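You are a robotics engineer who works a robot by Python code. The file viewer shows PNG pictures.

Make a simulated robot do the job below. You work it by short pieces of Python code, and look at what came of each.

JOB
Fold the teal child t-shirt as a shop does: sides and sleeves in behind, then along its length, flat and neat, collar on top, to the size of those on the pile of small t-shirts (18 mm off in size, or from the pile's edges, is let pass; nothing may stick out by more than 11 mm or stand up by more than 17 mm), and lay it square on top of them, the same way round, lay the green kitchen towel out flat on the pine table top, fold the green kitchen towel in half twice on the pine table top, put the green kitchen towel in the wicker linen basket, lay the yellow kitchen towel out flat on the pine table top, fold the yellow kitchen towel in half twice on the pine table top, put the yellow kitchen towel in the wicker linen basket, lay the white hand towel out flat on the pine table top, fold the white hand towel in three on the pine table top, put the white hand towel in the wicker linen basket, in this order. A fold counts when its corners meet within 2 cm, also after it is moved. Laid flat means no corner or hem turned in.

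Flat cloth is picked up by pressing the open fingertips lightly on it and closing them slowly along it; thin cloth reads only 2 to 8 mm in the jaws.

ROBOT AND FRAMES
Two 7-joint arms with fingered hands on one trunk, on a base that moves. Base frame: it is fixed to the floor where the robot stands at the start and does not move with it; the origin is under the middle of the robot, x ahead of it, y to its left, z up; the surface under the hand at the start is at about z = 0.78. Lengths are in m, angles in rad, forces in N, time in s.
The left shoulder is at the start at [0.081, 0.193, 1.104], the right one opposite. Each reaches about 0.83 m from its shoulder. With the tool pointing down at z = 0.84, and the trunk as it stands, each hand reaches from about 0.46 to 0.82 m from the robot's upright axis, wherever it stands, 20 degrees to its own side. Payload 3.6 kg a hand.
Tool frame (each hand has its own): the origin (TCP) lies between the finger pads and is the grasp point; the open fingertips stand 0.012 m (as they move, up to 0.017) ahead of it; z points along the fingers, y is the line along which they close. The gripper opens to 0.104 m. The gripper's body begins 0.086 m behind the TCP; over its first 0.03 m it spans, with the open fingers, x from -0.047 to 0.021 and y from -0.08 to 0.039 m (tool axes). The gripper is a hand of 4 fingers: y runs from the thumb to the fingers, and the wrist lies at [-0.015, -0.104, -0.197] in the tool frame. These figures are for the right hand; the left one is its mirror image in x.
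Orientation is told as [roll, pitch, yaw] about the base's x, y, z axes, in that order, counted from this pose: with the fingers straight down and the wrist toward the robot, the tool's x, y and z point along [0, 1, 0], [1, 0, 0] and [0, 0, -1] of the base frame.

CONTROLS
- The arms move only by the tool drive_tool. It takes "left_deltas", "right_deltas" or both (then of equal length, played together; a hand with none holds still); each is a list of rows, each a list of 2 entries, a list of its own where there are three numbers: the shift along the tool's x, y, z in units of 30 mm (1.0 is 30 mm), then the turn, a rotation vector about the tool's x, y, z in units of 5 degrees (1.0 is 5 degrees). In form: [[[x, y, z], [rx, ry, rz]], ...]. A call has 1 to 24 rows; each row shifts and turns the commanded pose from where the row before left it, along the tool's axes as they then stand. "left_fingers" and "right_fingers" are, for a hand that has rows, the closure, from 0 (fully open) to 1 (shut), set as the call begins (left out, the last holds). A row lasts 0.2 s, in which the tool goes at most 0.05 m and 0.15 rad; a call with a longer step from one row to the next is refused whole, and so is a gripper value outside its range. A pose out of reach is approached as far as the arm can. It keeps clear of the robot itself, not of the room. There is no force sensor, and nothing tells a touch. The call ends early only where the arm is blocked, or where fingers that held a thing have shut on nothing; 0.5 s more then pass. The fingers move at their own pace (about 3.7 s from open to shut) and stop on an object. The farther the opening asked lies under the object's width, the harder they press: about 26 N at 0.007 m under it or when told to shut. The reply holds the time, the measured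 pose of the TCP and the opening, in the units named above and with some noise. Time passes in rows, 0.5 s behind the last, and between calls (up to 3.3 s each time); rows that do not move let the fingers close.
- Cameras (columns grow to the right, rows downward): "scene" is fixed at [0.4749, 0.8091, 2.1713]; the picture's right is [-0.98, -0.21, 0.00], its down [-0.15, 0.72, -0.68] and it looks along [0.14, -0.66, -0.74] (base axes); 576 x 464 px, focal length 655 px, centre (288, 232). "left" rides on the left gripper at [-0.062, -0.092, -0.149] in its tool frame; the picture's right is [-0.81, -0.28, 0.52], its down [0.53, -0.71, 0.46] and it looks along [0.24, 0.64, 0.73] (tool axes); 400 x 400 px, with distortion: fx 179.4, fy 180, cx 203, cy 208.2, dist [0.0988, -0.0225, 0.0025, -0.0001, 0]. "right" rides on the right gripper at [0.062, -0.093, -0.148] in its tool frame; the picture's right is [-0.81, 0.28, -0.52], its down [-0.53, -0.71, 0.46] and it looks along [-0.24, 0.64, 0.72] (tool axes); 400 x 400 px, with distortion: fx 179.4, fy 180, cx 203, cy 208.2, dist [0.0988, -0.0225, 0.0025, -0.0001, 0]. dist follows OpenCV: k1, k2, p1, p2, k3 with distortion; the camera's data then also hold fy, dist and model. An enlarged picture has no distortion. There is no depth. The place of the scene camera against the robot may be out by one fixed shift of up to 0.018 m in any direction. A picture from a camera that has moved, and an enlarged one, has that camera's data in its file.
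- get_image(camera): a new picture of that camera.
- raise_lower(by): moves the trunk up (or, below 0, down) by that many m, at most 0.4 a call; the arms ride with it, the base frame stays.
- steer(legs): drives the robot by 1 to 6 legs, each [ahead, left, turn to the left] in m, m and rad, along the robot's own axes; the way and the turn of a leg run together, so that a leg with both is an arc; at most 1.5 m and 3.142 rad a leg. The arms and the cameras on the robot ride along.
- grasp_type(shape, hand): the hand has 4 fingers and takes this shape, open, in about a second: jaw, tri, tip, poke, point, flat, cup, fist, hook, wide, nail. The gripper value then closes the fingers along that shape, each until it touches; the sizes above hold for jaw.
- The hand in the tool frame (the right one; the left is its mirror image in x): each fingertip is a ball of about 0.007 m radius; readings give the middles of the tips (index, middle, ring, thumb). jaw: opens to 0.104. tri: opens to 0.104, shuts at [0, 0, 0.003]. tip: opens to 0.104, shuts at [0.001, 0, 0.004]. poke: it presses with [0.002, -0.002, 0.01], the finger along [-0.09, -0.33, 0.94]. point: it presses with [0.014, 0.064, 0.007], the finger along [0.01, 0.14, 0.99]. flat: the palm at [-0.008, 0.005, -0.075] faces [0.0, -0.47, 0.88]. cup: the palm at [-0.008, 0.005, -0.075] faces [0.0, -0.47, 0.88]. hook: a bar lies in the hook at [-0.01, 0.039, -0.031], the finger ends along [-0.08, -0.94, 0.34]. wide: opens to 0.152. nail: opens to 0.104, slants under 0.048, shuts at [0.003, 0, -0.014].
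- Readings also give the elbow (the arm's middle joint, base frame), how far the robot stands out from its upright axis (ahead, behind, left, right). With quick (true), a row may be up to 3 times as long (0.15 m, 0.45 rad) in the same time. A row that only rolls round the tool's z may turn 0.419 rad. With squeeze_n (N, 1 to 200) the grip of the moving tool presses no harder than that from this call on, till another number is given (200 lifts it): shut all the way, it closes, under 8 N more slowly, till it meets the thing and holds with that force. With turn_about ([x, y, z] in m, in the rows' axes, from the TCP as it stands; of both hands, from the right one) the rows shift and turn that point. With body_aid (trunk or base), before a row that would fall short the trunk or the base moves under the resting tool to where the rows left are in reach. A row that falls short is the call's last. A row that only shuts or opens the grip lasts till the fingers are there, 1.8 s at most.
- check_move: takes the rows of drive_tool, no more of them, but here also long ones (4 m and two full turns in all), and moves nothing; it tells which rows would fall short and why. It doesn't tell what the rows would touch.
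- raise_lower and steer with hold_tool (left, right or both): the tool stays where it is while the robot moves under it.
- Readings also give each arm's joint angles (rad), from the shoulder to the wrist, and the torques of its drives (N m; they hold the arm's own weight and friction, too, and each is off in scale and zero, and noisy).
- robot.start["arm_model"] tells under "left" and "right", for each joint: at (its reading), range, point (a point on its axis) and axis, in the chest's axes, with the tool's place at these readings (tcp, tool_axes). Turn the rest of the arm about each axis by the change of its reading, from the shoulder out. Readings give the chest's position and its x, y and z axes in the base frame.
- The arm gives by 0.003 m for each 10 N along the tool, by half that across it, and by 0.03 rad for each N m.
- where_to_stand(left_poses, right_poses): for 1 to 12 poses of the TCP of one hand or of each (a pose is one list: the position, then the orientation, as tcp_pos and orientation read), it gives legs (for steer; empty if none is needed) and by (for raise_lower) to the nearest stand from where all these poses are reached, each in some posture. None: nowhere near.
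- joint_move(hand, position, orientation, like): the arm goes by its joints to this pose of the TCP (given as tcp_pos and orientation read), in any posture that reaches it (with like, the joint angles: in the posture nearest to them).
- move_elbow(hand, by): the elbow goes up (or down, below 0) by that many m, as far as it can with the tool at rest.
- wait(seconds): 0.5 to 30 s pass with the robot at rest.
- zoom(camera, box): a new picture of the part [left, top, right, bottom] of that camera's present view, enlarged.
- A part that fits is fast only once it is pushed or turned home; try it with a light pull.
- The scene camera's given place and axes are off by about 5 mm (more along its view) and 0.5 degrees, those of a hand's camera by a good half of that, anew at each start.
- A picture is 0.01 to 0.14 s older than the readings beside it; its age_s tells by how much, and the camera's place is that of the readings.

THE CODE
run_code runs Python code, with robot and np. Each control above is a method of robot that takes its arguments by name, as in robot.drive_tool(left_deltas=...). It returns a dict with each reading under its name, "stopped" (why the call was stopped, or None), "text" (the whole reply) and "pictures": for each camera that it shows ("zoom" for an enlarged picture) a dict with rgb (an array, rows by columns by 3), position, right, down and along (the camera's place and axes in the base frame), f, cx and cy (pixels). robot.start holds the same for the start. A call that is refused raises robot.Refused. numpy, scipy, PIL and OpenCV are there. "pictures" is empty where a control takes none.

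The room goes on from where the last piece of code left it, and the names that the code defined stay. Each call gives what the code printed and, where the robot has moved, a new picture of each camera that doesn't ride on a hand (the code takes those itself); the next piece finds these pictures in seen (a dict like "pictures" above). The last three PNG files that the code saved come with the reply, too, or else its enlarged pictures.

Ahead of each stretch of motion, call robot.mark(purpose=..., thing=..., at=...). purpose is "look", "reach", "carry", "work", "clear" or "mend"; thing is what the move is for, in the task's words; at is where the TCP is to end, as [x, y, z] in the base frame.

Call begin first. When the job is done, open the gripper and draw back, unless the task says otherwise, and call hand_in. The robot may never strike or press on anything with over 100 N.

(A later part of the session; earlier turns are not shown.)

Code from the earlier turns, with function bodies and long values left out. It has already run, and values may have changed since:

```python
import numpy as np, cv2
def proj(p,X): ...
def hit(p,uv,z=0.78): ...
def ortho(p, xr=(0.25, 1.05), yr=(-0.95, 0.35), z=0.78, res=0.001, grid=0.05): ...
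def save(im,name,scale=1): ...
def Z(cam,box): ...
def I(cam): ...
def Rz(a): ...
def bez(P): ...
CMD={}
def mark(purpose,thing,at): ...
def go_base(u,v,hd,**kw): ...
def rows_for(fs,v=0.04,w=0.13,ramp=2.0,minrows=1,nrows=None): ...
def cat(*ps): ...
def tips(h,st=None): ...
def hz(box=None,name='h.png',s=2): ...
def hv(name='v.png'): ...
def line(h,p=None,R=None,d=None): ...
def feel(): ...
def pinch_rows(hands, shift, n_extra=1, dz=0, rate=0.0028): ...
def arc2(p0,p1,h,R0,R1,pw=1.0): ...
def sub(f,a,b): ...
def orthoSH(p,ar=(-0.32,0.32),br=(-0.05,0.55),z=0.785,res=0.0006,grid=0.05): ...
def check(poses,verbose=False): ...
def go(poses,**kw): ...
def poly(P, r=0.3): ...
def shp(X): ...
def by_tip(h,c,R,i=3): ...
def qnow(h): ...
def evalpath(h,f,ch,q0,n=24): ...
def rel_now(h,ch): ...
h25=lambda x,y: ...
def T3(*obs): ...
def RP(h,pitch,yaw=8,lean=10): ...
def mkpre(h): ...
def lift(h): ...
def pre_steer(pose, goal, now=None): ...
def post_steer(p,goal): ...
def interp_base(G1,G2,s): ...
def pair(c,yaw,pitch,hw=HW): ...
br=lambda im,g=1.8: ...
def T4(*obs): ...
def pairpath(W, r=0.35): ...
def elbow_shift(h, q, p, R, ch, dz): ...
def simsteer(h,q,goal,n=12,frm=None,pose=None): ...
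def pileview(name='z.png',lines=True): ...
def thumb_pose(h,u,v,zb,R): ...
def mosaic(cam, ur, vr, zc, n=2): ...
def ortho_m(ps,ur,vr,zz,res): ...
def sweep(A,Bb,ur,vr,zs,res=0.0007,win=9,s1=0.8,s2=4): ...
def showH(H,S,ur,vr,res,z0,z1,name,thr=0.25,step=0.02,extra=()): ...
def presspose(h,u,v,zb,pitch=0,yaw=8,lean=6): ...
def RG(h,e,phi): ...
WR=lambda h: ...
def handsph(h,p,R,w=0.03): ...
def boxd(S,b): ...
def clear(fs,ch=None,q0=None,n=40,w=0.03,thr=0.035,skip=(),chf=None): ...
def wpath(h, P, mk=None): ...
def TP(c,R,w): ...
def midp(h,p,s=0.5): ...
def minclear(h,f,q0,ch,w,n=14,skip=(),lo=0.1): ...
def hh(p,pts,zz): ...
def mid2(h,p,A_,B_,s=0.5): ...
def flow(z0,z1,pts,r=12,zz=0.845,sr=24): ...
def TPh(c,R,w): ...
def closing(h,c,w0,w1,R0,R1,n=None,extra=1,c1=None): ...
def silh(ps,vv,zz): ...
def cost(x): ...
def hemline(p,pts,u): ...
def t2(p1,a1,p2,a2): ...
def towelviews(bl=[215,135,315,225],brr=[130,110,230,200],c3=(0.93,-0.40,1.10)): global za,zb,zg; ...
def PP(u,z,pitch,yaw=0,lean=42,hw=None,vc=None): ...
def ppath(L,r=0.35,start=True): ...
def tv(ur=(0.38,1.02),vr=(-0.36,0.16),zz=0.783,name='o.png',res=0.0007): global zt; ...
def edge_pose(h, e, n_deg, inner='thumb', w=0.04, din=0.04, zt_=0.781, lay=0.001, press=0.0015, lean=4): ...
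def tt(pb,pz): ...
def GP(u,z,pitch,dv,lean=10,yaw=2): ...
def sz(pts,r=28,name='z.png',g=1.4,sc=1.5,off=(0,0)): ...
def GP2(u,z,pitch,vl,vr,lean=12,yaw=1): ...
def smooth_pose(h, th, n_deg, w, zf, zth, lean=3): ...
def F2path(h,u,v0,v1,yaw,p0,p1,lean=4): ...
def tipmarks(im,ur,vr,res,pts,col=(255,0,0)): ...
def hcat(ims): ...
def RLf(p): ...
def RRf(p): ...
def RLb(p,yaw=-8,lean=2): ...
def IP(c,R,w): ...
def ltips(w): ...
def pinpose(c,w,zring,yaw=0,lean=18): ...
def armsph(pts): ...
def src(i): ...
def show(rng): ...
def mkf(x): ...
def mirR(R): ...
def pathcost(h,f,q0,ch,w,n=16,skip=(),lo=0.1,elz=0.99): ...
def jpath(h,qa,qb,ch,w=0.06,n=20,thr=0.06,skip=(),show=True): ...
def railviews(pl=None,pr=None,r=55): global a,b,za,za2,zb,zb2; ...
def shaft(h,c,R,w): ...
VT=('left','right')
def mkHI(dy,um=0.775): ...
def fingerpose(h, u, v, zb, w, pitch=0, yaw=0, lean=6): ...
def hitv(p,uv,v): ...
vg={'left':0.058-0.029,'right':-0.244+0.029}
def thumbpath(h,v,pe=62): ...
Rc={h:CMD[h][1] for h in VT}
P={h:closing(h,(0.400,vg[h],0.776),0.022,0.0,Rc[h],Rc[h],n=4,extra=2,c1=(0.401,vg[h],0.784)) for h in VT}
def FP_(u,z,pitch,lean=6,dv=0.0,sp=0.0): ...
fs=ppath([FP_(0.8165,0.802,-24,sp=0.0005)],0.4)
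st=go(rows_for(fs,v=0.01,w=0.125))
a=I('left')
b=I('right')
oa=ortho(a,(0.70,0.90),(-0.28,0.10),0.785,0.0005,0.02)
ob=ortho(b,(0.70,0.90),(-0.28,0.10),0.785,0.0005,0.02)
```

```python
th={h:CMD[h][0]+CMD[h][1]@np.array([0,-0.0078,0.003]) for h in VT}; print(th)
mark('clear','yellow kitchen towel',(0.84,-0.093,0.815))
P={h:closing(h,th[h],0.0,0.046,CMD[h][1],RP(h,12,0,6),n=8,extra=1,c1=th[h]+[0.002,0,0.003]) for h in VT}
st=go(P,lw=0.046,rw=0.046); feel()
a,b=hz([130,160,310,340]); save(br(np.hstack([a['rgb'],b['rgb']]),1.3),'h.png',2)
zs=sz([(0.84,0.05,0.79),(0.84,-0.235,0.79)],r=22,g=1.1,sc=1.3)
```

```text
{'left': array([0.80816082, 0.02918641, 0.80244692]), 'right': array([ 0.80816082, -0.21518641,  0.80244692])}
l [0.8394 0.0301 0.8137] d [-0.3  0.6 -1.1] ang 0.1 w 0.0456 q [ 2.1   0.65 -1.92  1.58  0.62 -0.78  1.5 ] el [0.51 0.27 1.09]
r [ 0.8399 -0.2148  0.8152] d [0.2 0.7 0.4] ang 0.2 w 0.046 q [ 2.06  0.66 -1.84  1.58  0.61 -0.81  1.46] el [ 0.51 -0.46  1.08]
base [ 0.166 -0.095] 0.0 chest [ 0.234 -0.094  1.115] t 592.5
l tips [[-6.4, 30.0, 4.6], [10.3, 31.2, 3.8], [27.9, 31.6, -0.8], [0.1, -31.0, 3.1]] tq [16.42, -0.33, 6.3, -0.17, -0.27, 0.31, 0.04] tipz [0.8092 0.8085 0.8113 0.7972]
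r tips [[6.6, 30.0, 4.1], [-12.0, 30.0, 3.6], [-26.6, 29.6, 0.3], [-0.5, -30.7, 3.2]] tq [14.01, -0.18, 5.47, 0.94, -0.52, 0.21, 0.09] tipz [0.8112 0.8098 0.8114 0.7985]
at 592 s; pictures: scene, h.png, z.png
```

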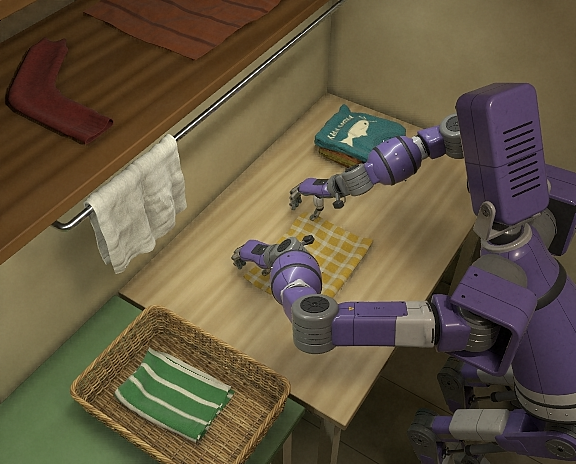

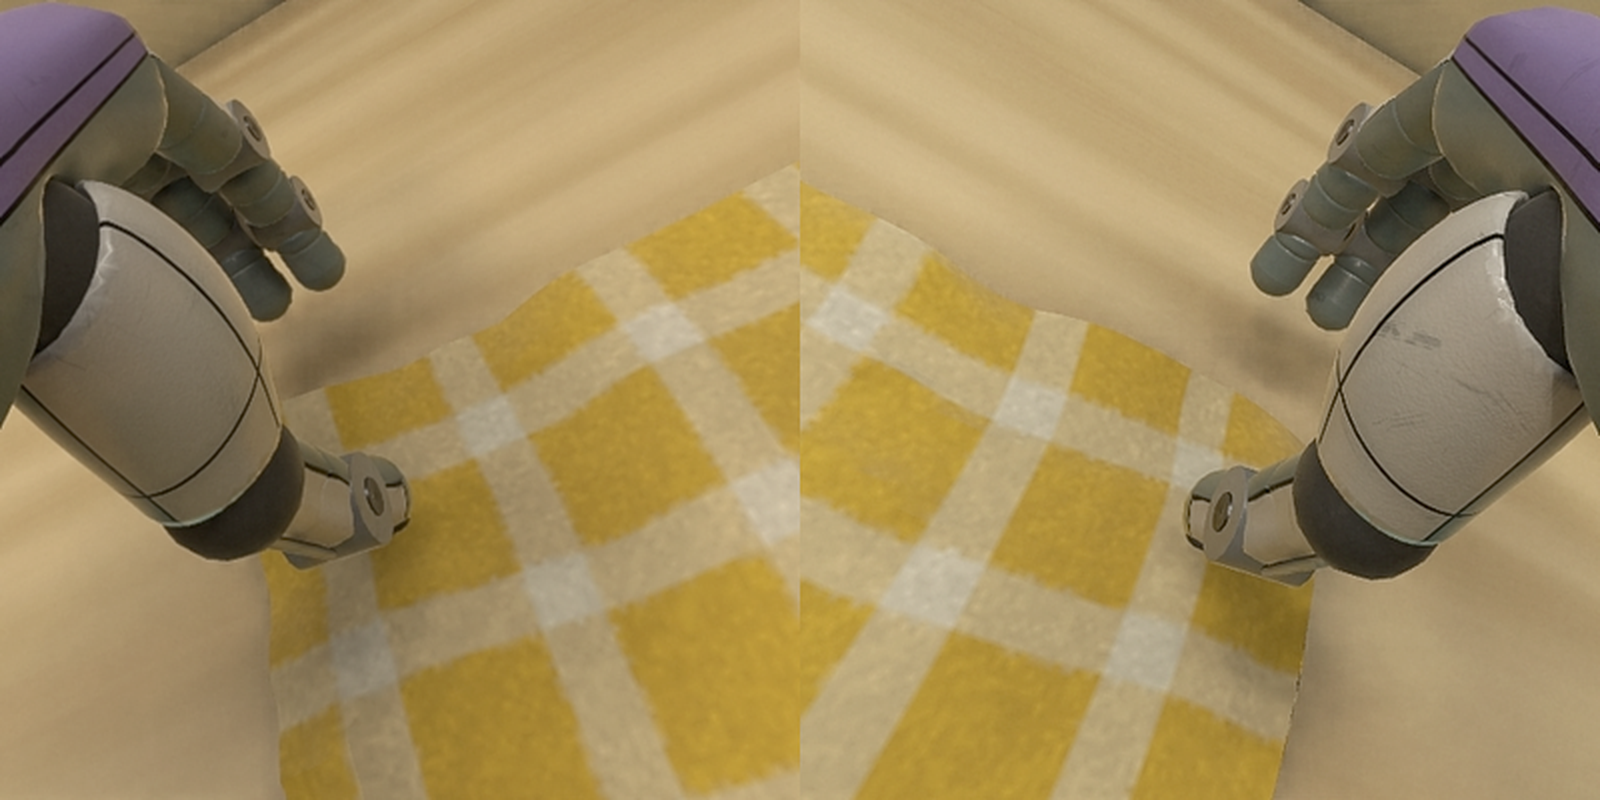

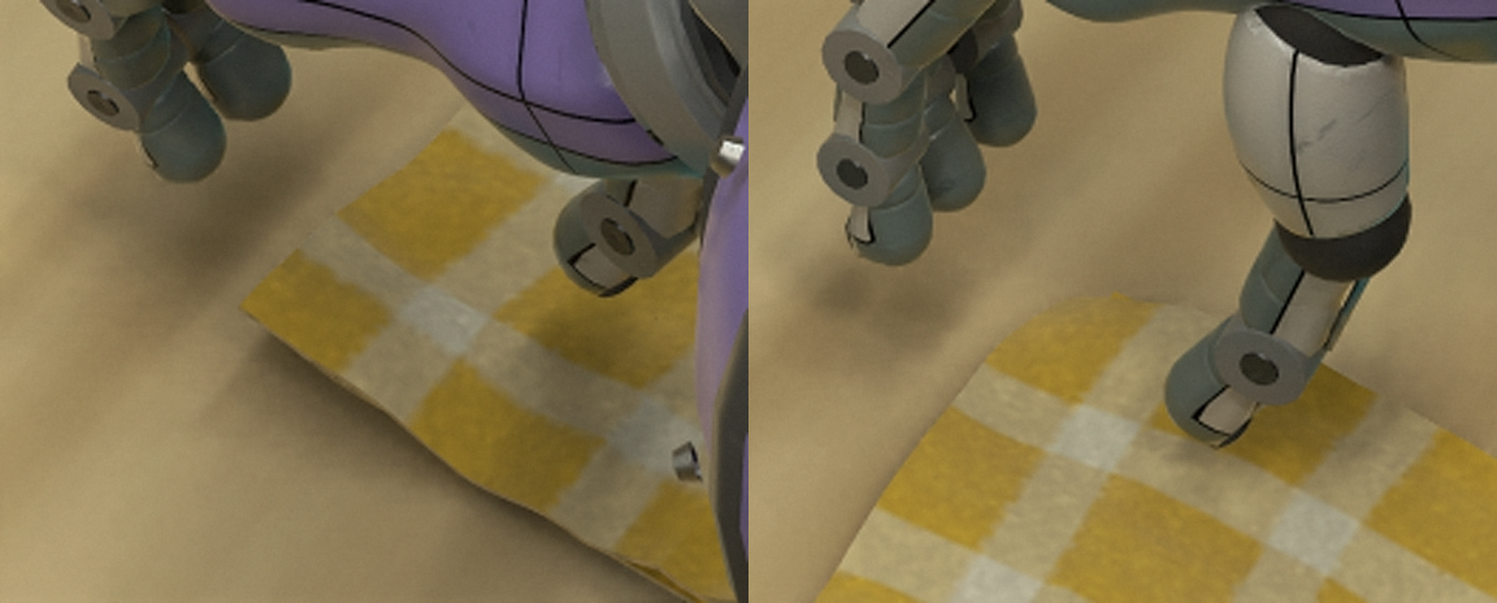

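```python
a=I('left'); b=I('right')
oa=ortho(a,(0.72,0.92),(-0.28,0.10),0.787,0.0005,0.02); ob=ortho(b,(0.72,0.92),(-0.28,0.10),0.787,0.0005,0.02); save(br(np.vstack([oa,ob]),1.3),'h2.png',1.3)
print(hit(zs[0],np.array([[240,305]])/1.3,0.787).round(4),hit(zs[1],np.array([[1115-749,292],[1040-749,310]])/1.3,0.787).round(4))
cL=proj(a,[(0.85,-0.24,0.787)])[0]; cR=proj(b,[(0.85,0.06,0.787)])[0]; print(cL,cR)
def bx(c,r): 
    c=np.clip(c,r,400-r); return [int(c[0]-r),int(c[1]-r),int(c[0]+r),int(c[1]+r)]
za2=Z('left',bx(cL,25)); zb2=Z('right',bx(cR,25)); save(br(np.hstack([zb2['rgb'],za2['rgb']]),1.3),'h.png',2)
```

```text
[[0.861  0.0612 0.787 ]] [[ 0.8478 -0.2399  0.787 ]
 [ 0.8564 -0.2291  0.787 ]]
[496.57371571 106.04022822] [-97.91833825 108.72032009]
at 592 s; pictures: h2.png, h.png
```

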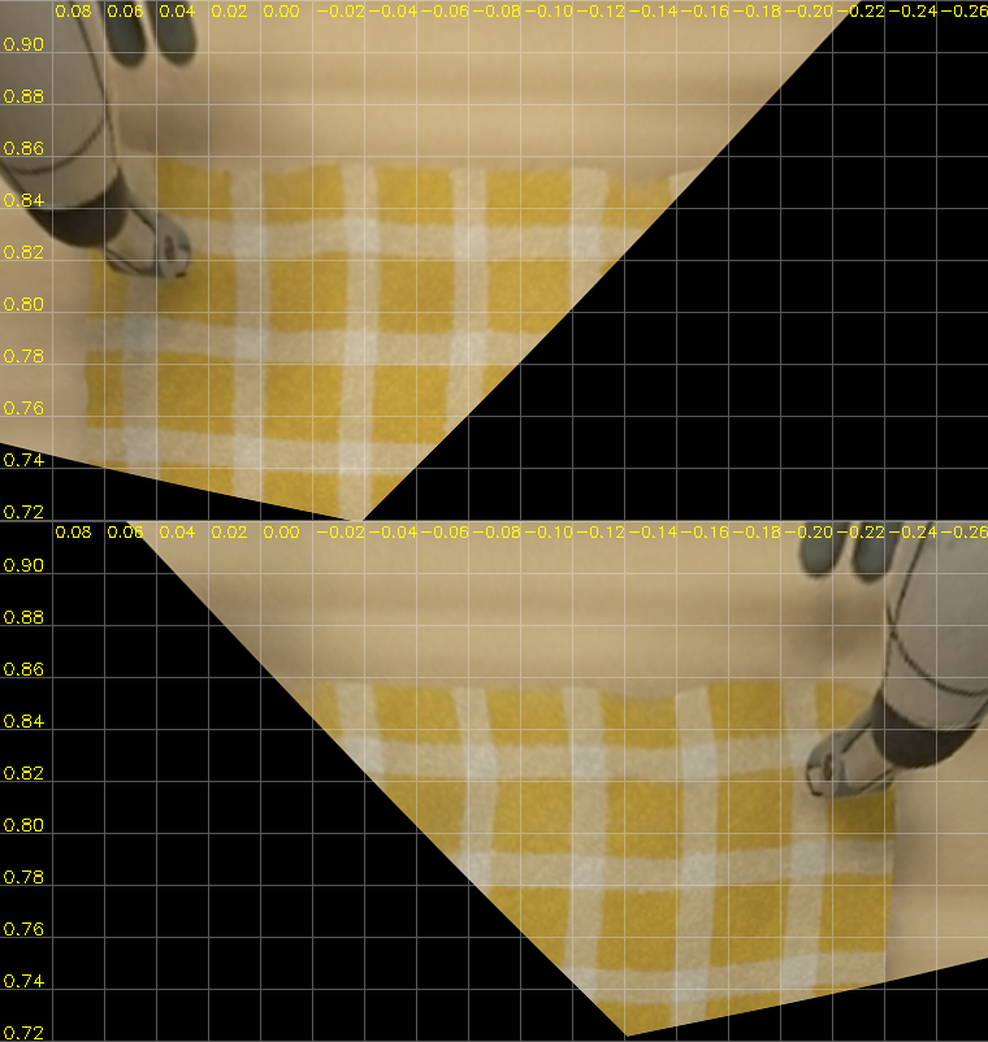

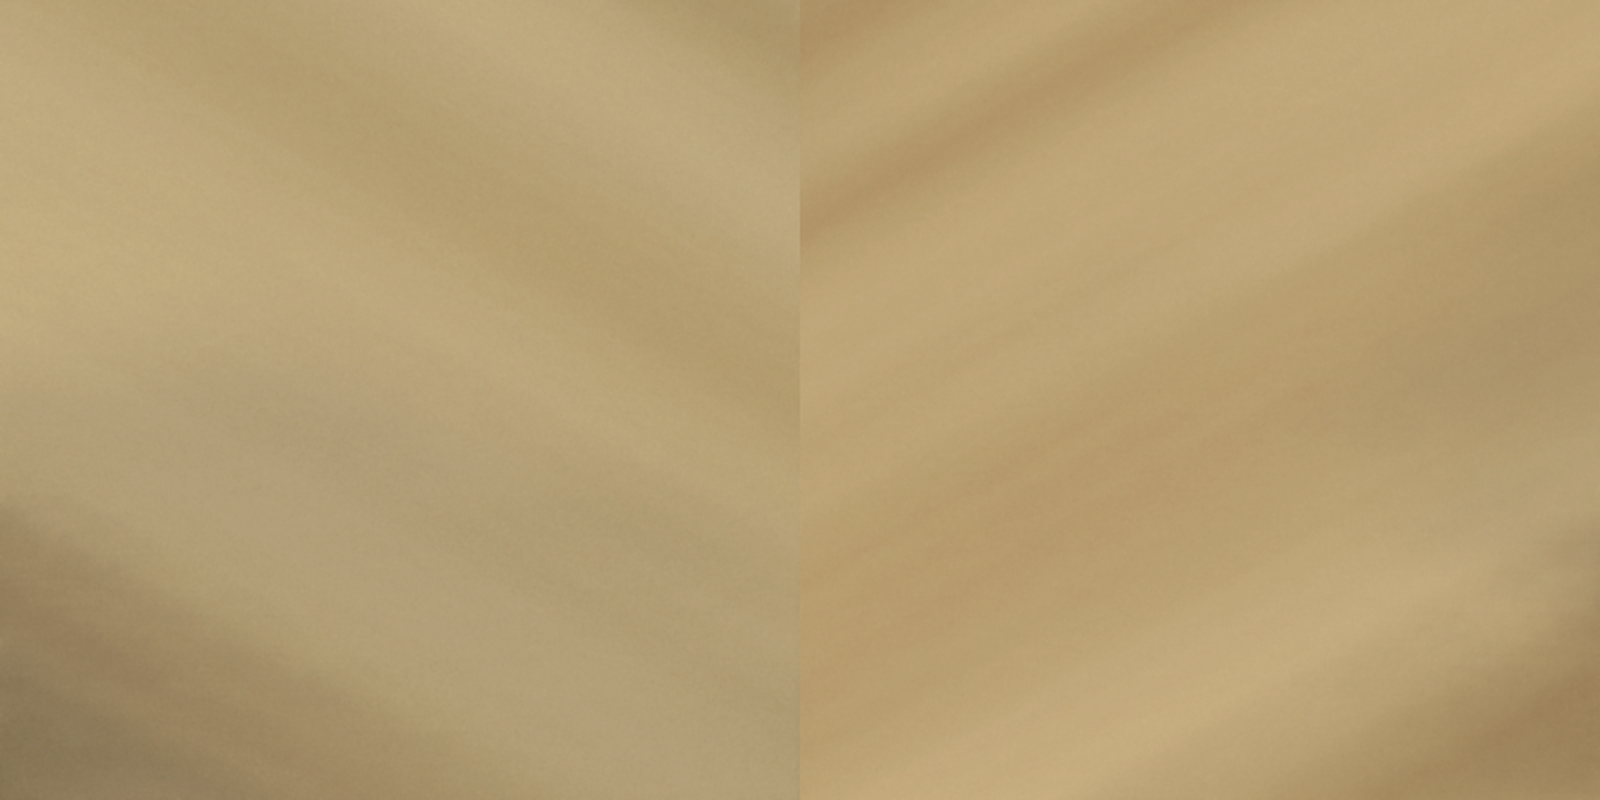

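```python
def turnpath(C0,C1,offs,ang,yaws,zb,w,pitch=12,lean=6):
    out={}
    for h in offs:
        def f(s,h=h):
            c=np.array(C0)+(np.array(C1)-np.array(C0))*s; d=Rz(ang*s)[:2,:2]@np.array(offs[h])
            R=Rz(yaws[h][0]+(yaws[h][1]-yaws[h][0])*s)@RP(h,pitch,0,lean)
            return TPh(np.r_[c+d,zb+0.007],R,w)
        out[h]=f
    return out
C0=(0.739,-0.089); C1=(0.68,-0.10)
ftn=turnpath(C0,C1,{'left':(-0.062,0.088),'right':(0.066,-0.088)},-90,{'left':(15,-45),'right':(45,-15)},0.782,0.046)
S={h:ftn[h](0) for h in VT}
fa={h:bez([CMD[h],(CMD[h][0]+[0,0,0.025],CMD[h][1]),(S[h][0]+[0,0,0.05],S[h][1]),S[h]]) for h in VT}
q=clear(fa,w=0.046,skip=('table',)); q=clear(ftn,q0=q,w=0.046,skip=('table',))
for h in VT: print(ftn[h](0)[0].round(3),ftn[h](1)[0].round(3))
```

```text
left err 0.0 margin 0.41 (0.92, 4) q [ 2.02  0.67 -1.93  2.1   0.4  -1.42  1.99] el [0.51 0.27 1.06] | 
right err 0.0 margin 0.46 (0.65, 3) q [ 2.    0.59 -1.81  1.27  1.93 -0.42 -0.34] el [ 0.52 -0.44  1.06] | 
  arms apart 0.094@0.33 #12 #12
left err 0.0 margin 0.09 (1.0, 3) q [ 2.38  0.41 -2.48  1.47  0.82  0.08  1.23] el [0.54 0.21 1.15] | 
right err 0.0 margin 0.16 (1.0, 4) q [ 1.7   0.68 -1.69  2.35  0.22 -1.76  1.92] el [ 0.49 -0.46  0.99] | 
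  arms apart 0.121@0.20 #12 #12
[0.705 0.007 0.798] [ 0.789 -0.059  0.798]
[ 0.826 -0.156  0.798] [ 0.62  -0.174  0.798]
at 592 s; pictures: none, as the robot has not moved
```

```python
ftn=turnpath(C0,C1,{'left':(-0.062,0.088),'right':(0.066,-0.088)},-90,{'left':(20,-20),'right':(28,-12)},0.782,0.046,pitch=9)
S={h:ftn[h](0) for h in VT}
fa={h:bez([CMD[h],(CMD[h][0]+[0,0,0.025],CMD[h][1]),(S[h][0]+[0,0,0.05],S[h][1]),S[h]]) for h in VT}
q=clear(fa,w=0.046,skip=('table',)); q=clear(ftn,q0=q,w=0.046,skip=('table',))
mark('reach','yellow kitchen towel',(0.765,-0.075,0.796))
st=go(rows_for(fa,v=0.026),quiet=True); feel()
mark('work','yellow kitchen towel',(0.70,-0.11,0.796))
P=rows_for(ftn,v=0.016); n=len(P['left']); print(n)
st=go(P); feel()
a,b=hv(); zt=tv(ur=(0.48,0.92),vr=(-0.32,0.12),zz=0.785,res=0.0005)
```

```text
left err 0.0 margin 0.44 (0.92, 4) q [ 2.04  0.65 -1.91  2.07  0.49 -1.45  2.03] el [0.51 0.27 1.07] | 
right err 0.0 margin 0.55 (1.0, 3) q [ 2.14  0.56 -2.02  1.39  1.22 -0.37  0.7 ] el [ 0.53 -0.43  1.09] | 
  arms apart 0.078@0.60 #12 #12
left err 0.0 margin 0.45 (0.0, 4) q [ 2.16  0.56 -2.03  1.62  0.73 -0.57  1.32] el [0.53 0.24 1.1 ] | 
right err 0.0 margin 0.17 (1.0, 4) q [ 1.83  0.7  -1.79  2.34  0.32 -1.65  1.96] el [ 0.49 -0.46  1.02] | 
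  arms apart 0.082@0.25 #12 #12
l tips [[-6.4, 30.0, 4.6], [10.3, 31.2, 3.8], [27.9, 31.6, -0.8], [-0.2, -30.1, 2.5]] tq [11.92, -0.13, 4.7, 1.24, 0.03, -0.14, 0.09] tipz [0.7914 0.7907 0.7934 0.7835]
r tips [[6.6, 30.0, 4.1], [-12.0, 30.0, 3.6], [-26.6, 29.6, 0.3], [-0.5, -30.7, 3.2]] tq [14.01, 0.11, 4.44, 0.4, 0.0, 0.42, 0.08] tipz [0.7922 0.7908 0.7925 0.7827]
16
l [ 0.7953 -0.0474  0.7978] d [-1.   0.6  1. ] ang 0.2 w 0.0456 q [ 2.16  0.56 -2.03  1.62  0.74 -0.57  1.32] el [0.53 0.24 1.1 ]
r [ 0.6209 -0.1726  0.7978] d [-0.3 -0.   1. ] ang 0.3 w 0.0464 q [ 1.82  0.7  -1.78  2.35  0.32 -1.65  1.96] el [ 0.49 -0.47  1.02]
base [ 0.166 -0.095] 0.0 chest [ 0.233 -0.094  1.115] t 598.5
l tips [[-6.4, 30.0, 4.6], [10.3, 31.2, 3.8], [27.9, 31.6, -0.8], [0.0, -30.7, 3.4]] tq [13.83, -0.16, 4.95, 0.28, 0.02, 0.35, 0.13] tipz [0.7915 0.7908 0.7935 0.7827]
r tips [[6.6, 30.0, 4.1], [-12.0, 30.0, 3.6], [-26.6, 29.6, 0.3], [-0.5, -30.7, 3.2]] tq [8.85, 0.29, 3.89, 3.31, -0.34, 0.02, 0.02] tipz [0.7922 0.7907 0.7923 0.7827]
at 598 s; pictures: scene, v.png, o.png
```

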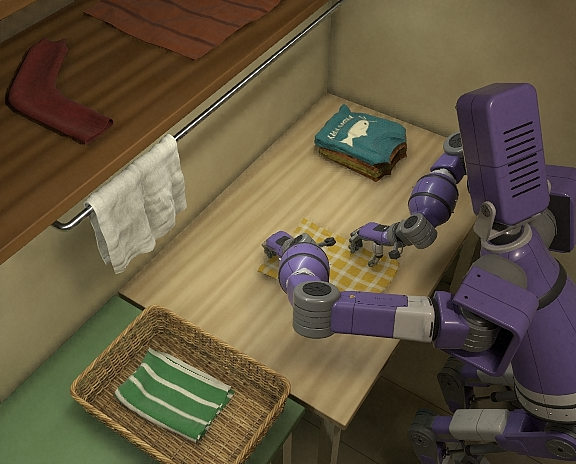

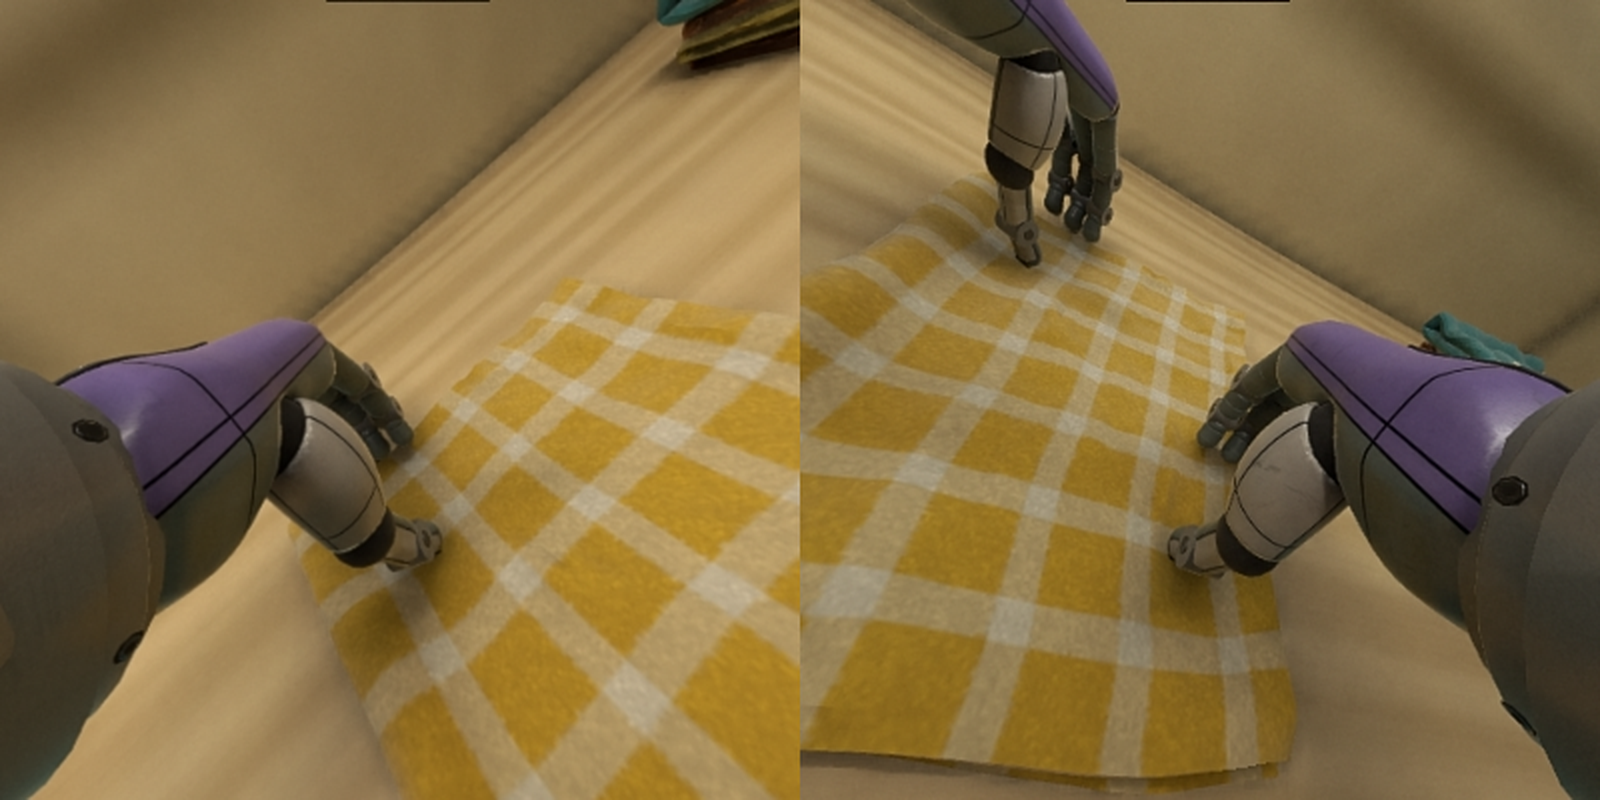

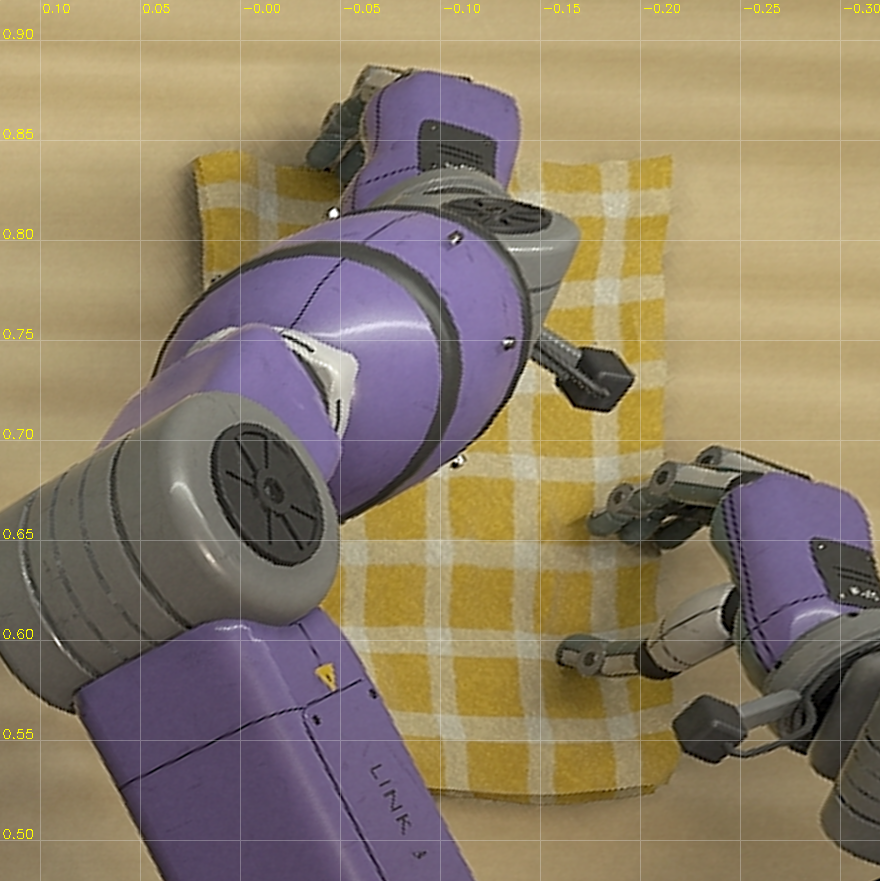

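```python
mark('reach','yellow kitchen towel',(0.55,-0.10,0.795))
UP={'left':(np.array([0.80,-0.005,0.862]),RP('left',0,0,6)),'right':(np.array([0.78,-0.19,0.862]),RP('right',0,0,6))}
fs={h:bez([CMD[h],(CMD[h][0]+[0,0,0.06],CMD[h][1]),UP[h]]) for h in VT}
q=clear(fs,w=0.046,skip=('table',))
st=go(rows_for(fs,v=0.035),quiet=True)
st=go_base(-0.115,-0.098,0); print(st.get('stopped'))
a=I('left'); b=I('right'); zt=tv(ur=(0.48,0.92),vr=(-0.32,0.12),zz=0.785,res=0.0005)
oa=ortho(a,(0.48,0.66),(-0.26,0.06),0.785,0.0004,0.02); ob=ortho(b,(0.48,0.66),(-0.26,0.06),0.785,0.0004,0.02); save(br(np.vstack([oa,ob]),1.3),'h2.png',1.3)
a2=Z('left',bx(proj(a,[(0.53,-0.21,0.785)])[0],30)); b2=Z('right',bx(proj(b,[(0.53,0.02,0.785)])[0],30)); save(br(np.hstack([b2['rgb'],a2['rgb']]),1.3),'h.png',2)
```

```text
left err 0.0 margin 0.53 (0.4, 3) q [ 2.35  0.56 -2.03  1.63  1.09 -0.87  1.37] el [0.52 0.24 1.15] | 
right err 0.0 margin 0.15 (0.15, 4) q [ 2.05  0.69 -1.6   1.74  0.93 -1.13  1.24] el [ 0.51 -0.46  1.08] | 
  arms apart 0.038@0.95 #12 #12
l [ 0.514  -0.0077  0.8609] d [0. 0. 0.] ang 0.0 w 0.0464 q [ 2.34  0.57 -2.02  1.64  1.08 -0.88  1.37] el [0.24 0.24 1.15]
r [ 0.4932 -0.1924  0.8616] d [0. 0. 0.] ang 0.0 w 0.0464 q [ 2.06  0.69 -1.62  1.75  0.93 -1.12  1.25] el [ 0.22 -0.47  1.08]
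base [-0.114 -0.099] -0.0 chest [-0.052 -0.098  1.114] t 603.4
None
at 603 s; pictures: scene, o.png, h2.png, h.png
```

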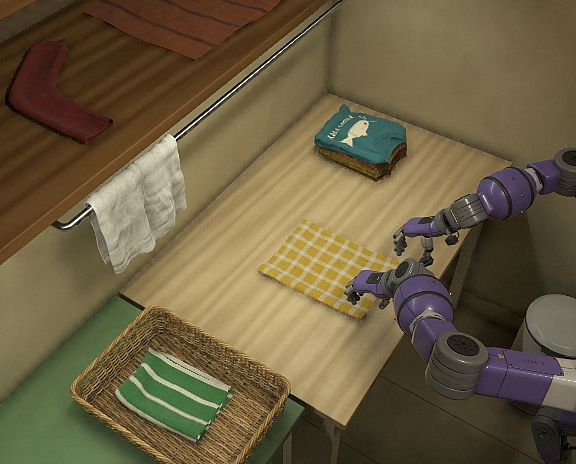

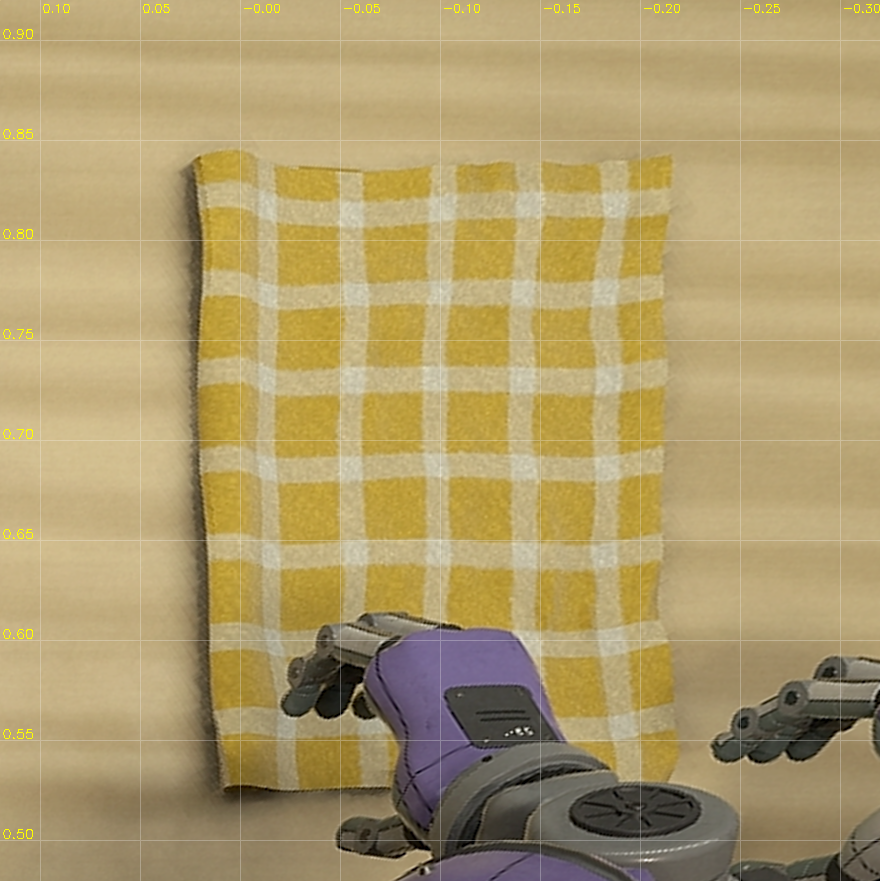

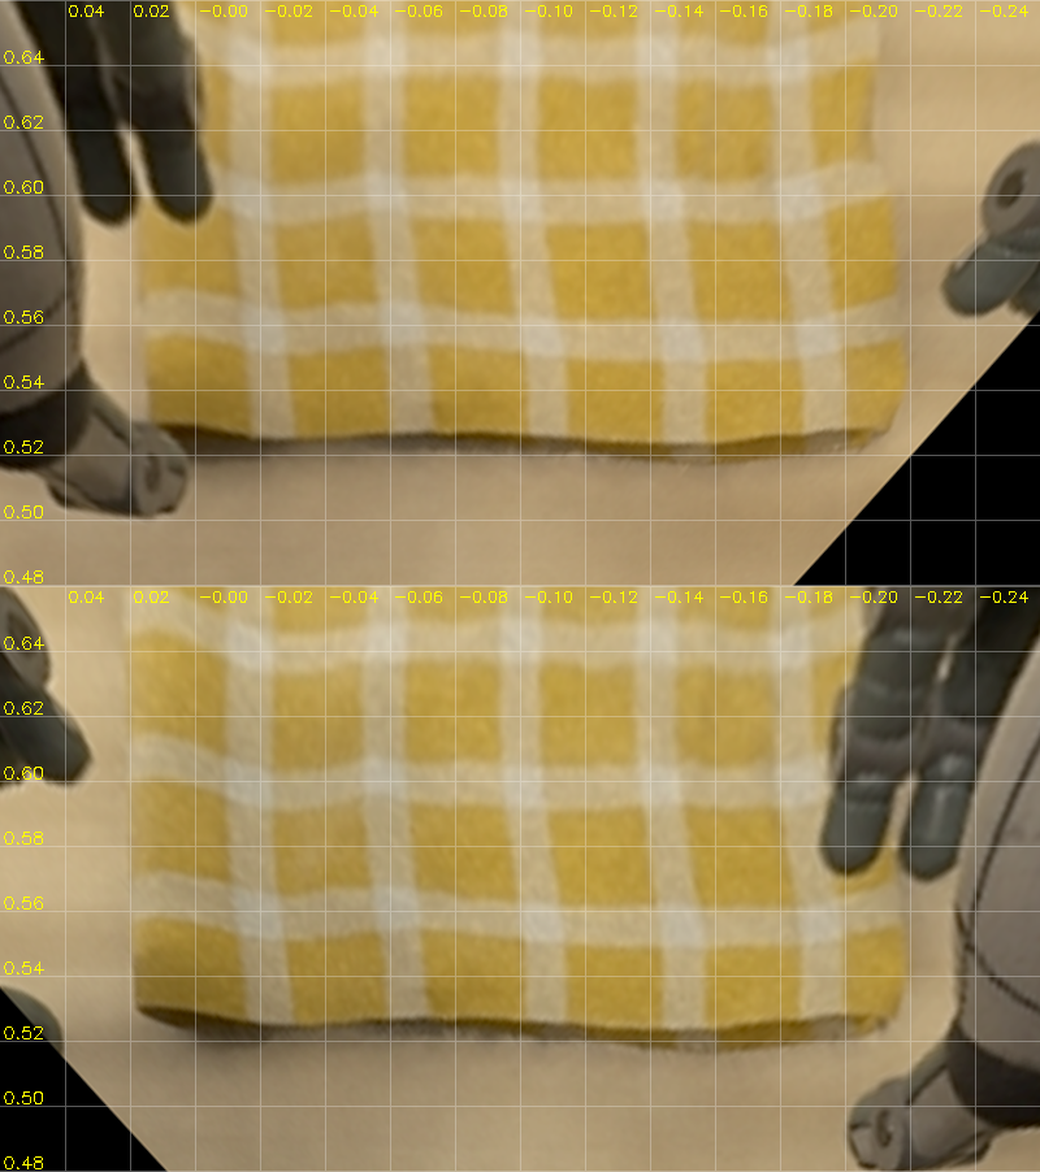

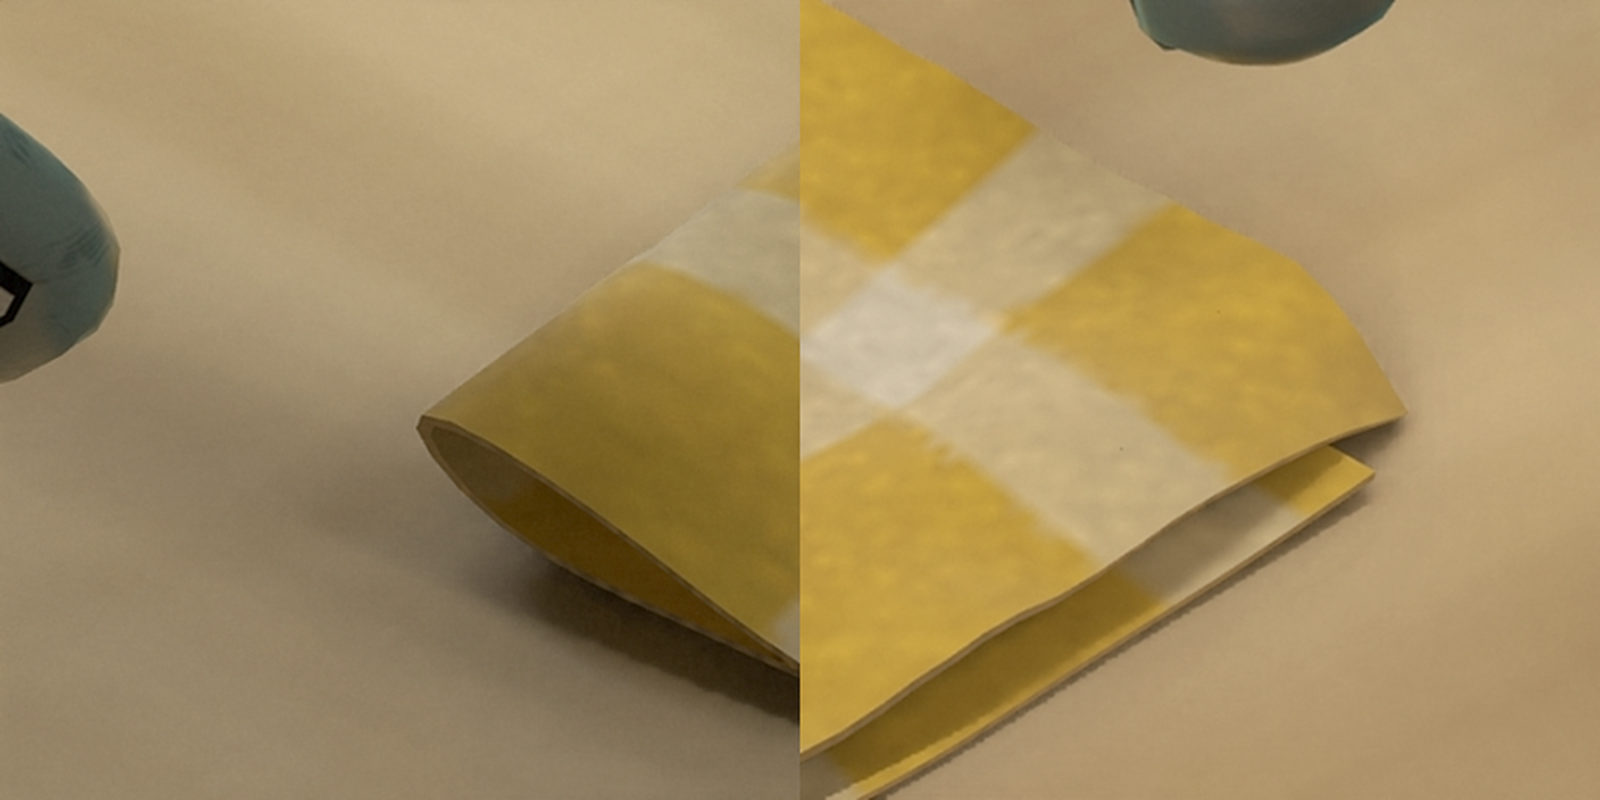

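```python
w=0.046
def RPy(h,pitch,lean=10,yaw=4): return RP(h,pitch,yaw,lean)
def fpose(h,u,v,zb,w,R):
    s=1 if h=='right' else -1; t=w/2+0.0072
    tp=np.array([[s*0.0063,t,0.004],[-s*0.0112,t,0.0043],[-s*0.0275,t,0.0]])@R.T; c=(np.array([0,t,0.004])@R.T)
    return np.array([u-c[0],v-c[1],zb+0.007-np.sort(tp[:,2])[0]]),R
vg={'left':-0.015,'right':-0.184}; uh={'left':0.522,'right':0.521}
PR={h:fpose(h,uh[h]+0.046,vg[h],0.7825,w,RPy(h,-3)) for h in VT}
DR={h:fpose(h,0.427,vg[h],0.7825,w,RPy(h,-3)) for h in VT}
fs={h:poly([CMD[h],(PR[h][0]+[0,0,0.03],PR[h][1]),PR[h]],0.5) for h in VT}
q=clear(fs,w=w,skip=('table',)); q=clear({h:bez([PR[h],DR[h]]) for h in VT},q0=q,w=w,skip=('table',))
st=go(rows_for(fs,v=0.02),quiet=True); feel()
mark('work','yellow kitchen towel',(0.397,-0.10,0.796))
st=go(rows_for({h:line(h,*DR[h]) for h in VT},v=0.018)); feel()
a,b=hz([130,180,310,360]); save(br(np.hstack([a['rgb'],b['rgb']]),1.3),'h.png',2)
zt=tv(ur=(0.34,0.76),vr=(-0.30,0.10),zz=0.785,res=0.0005)
zs=sz([(0.39,0.0,0.77),(0.39,-0.195,0.77)],r=22,g=1.5,sc=1.3)
```

```text
left err 0.0 margin 0.54 (0.0, 3) q [ 2.19  0.51 -2.02  1.39  1.21 -0.67  1.15] el [0.25 0.22 1.1 ] | 
right err 0.0 margin 0.76 (0.0, 4) q [ 1.95  0.58 -1.63  1.41  1.05 -0.88  1.01] el [ 0.24 -0.44  1.05] | 
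  arms apart 0.039@0.00 #12 #12
left err 0.0 margin 0.47 (1.0, 4) q [ 2.21  0.76 -2.04  2.05  0.77 -0.92  1.63] el [0.21 0.29 1.11] | 
right err 0.0 margin 0.46 (1.0, 4) q [ 1.9   0.84 -1.65  2.05  0.75 -1.08  1.42] el [ 0.19 -0.5   1.05] | 
  arms apart 0.061@1.00 #12 #12
l tips [[-6.4, 30.0, 4.6], [10.3, 31.2, 3.8], [27.9, 31.6, -0.8], [0.0, -30.7, 3.4]] tq [18.04, 0.37, 5.87, -0.71, 0.02, 0.41, 0.07] tipz [0.7853 0.783  0.7844 0.7885]
r tips [[6.6, 30.0, 4.1], [-12.0, 30.0, 3.6], [-26.6, 29.6, 0.3], [-0.5, -30.7, 3.2]] tq [14.34, 0.64, 5.28, 1.9, -0.23, 0.43, 0.09] tipz [0.7857 0.7829 0.7836 0.7884]
l [ 0.3975 -0.012   0.7982] d [0.3 0.2 0.9] ang 0.3 w 0.0464 q [ 2.22  0.76 -2.04  2.05  0.78 -0.92  1.64] el [0.21 0.29 1.11]
r [ 0.3973 -0.1869  0.797 ] d [ 0.1 -0.1 -0.3] ang 0.2 w 0.0464 q [ 1.9   0.84 -1.66  2.06  0.75 -1.09  1.42] el [ 0.19 -0.5   1.04]
base [-0.115 -0.099] -0.0 chest [-0.052 -0.098  1.113] t 608.5
l tips [[-6.4, 30.0, 4.6], [11.2, 29.7, 3.4], [27.9, 31.6, -0.8], [0.0, -30.7, 3.4]] tq [14.16, -0.73, 5.86, 0.33, -0.15, 0.21, 0.06] tipz [0.7863 0.7843 0.7853 0.7895]
r tips [[6.6, 30.0, 4.1], [-12.0, 30.0, 3.6], [-26.6, 29.6, 0.3], [-0.5, -30.7, 3.2]] tq [11.27, 0.43, 5.22, 2.29, -0.44, 0.3, 0.07] tipz [0.7856 0.7828 0.7835 0.7883]
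at 609 s; pictures: scene, h.png, o.png, z.png
```

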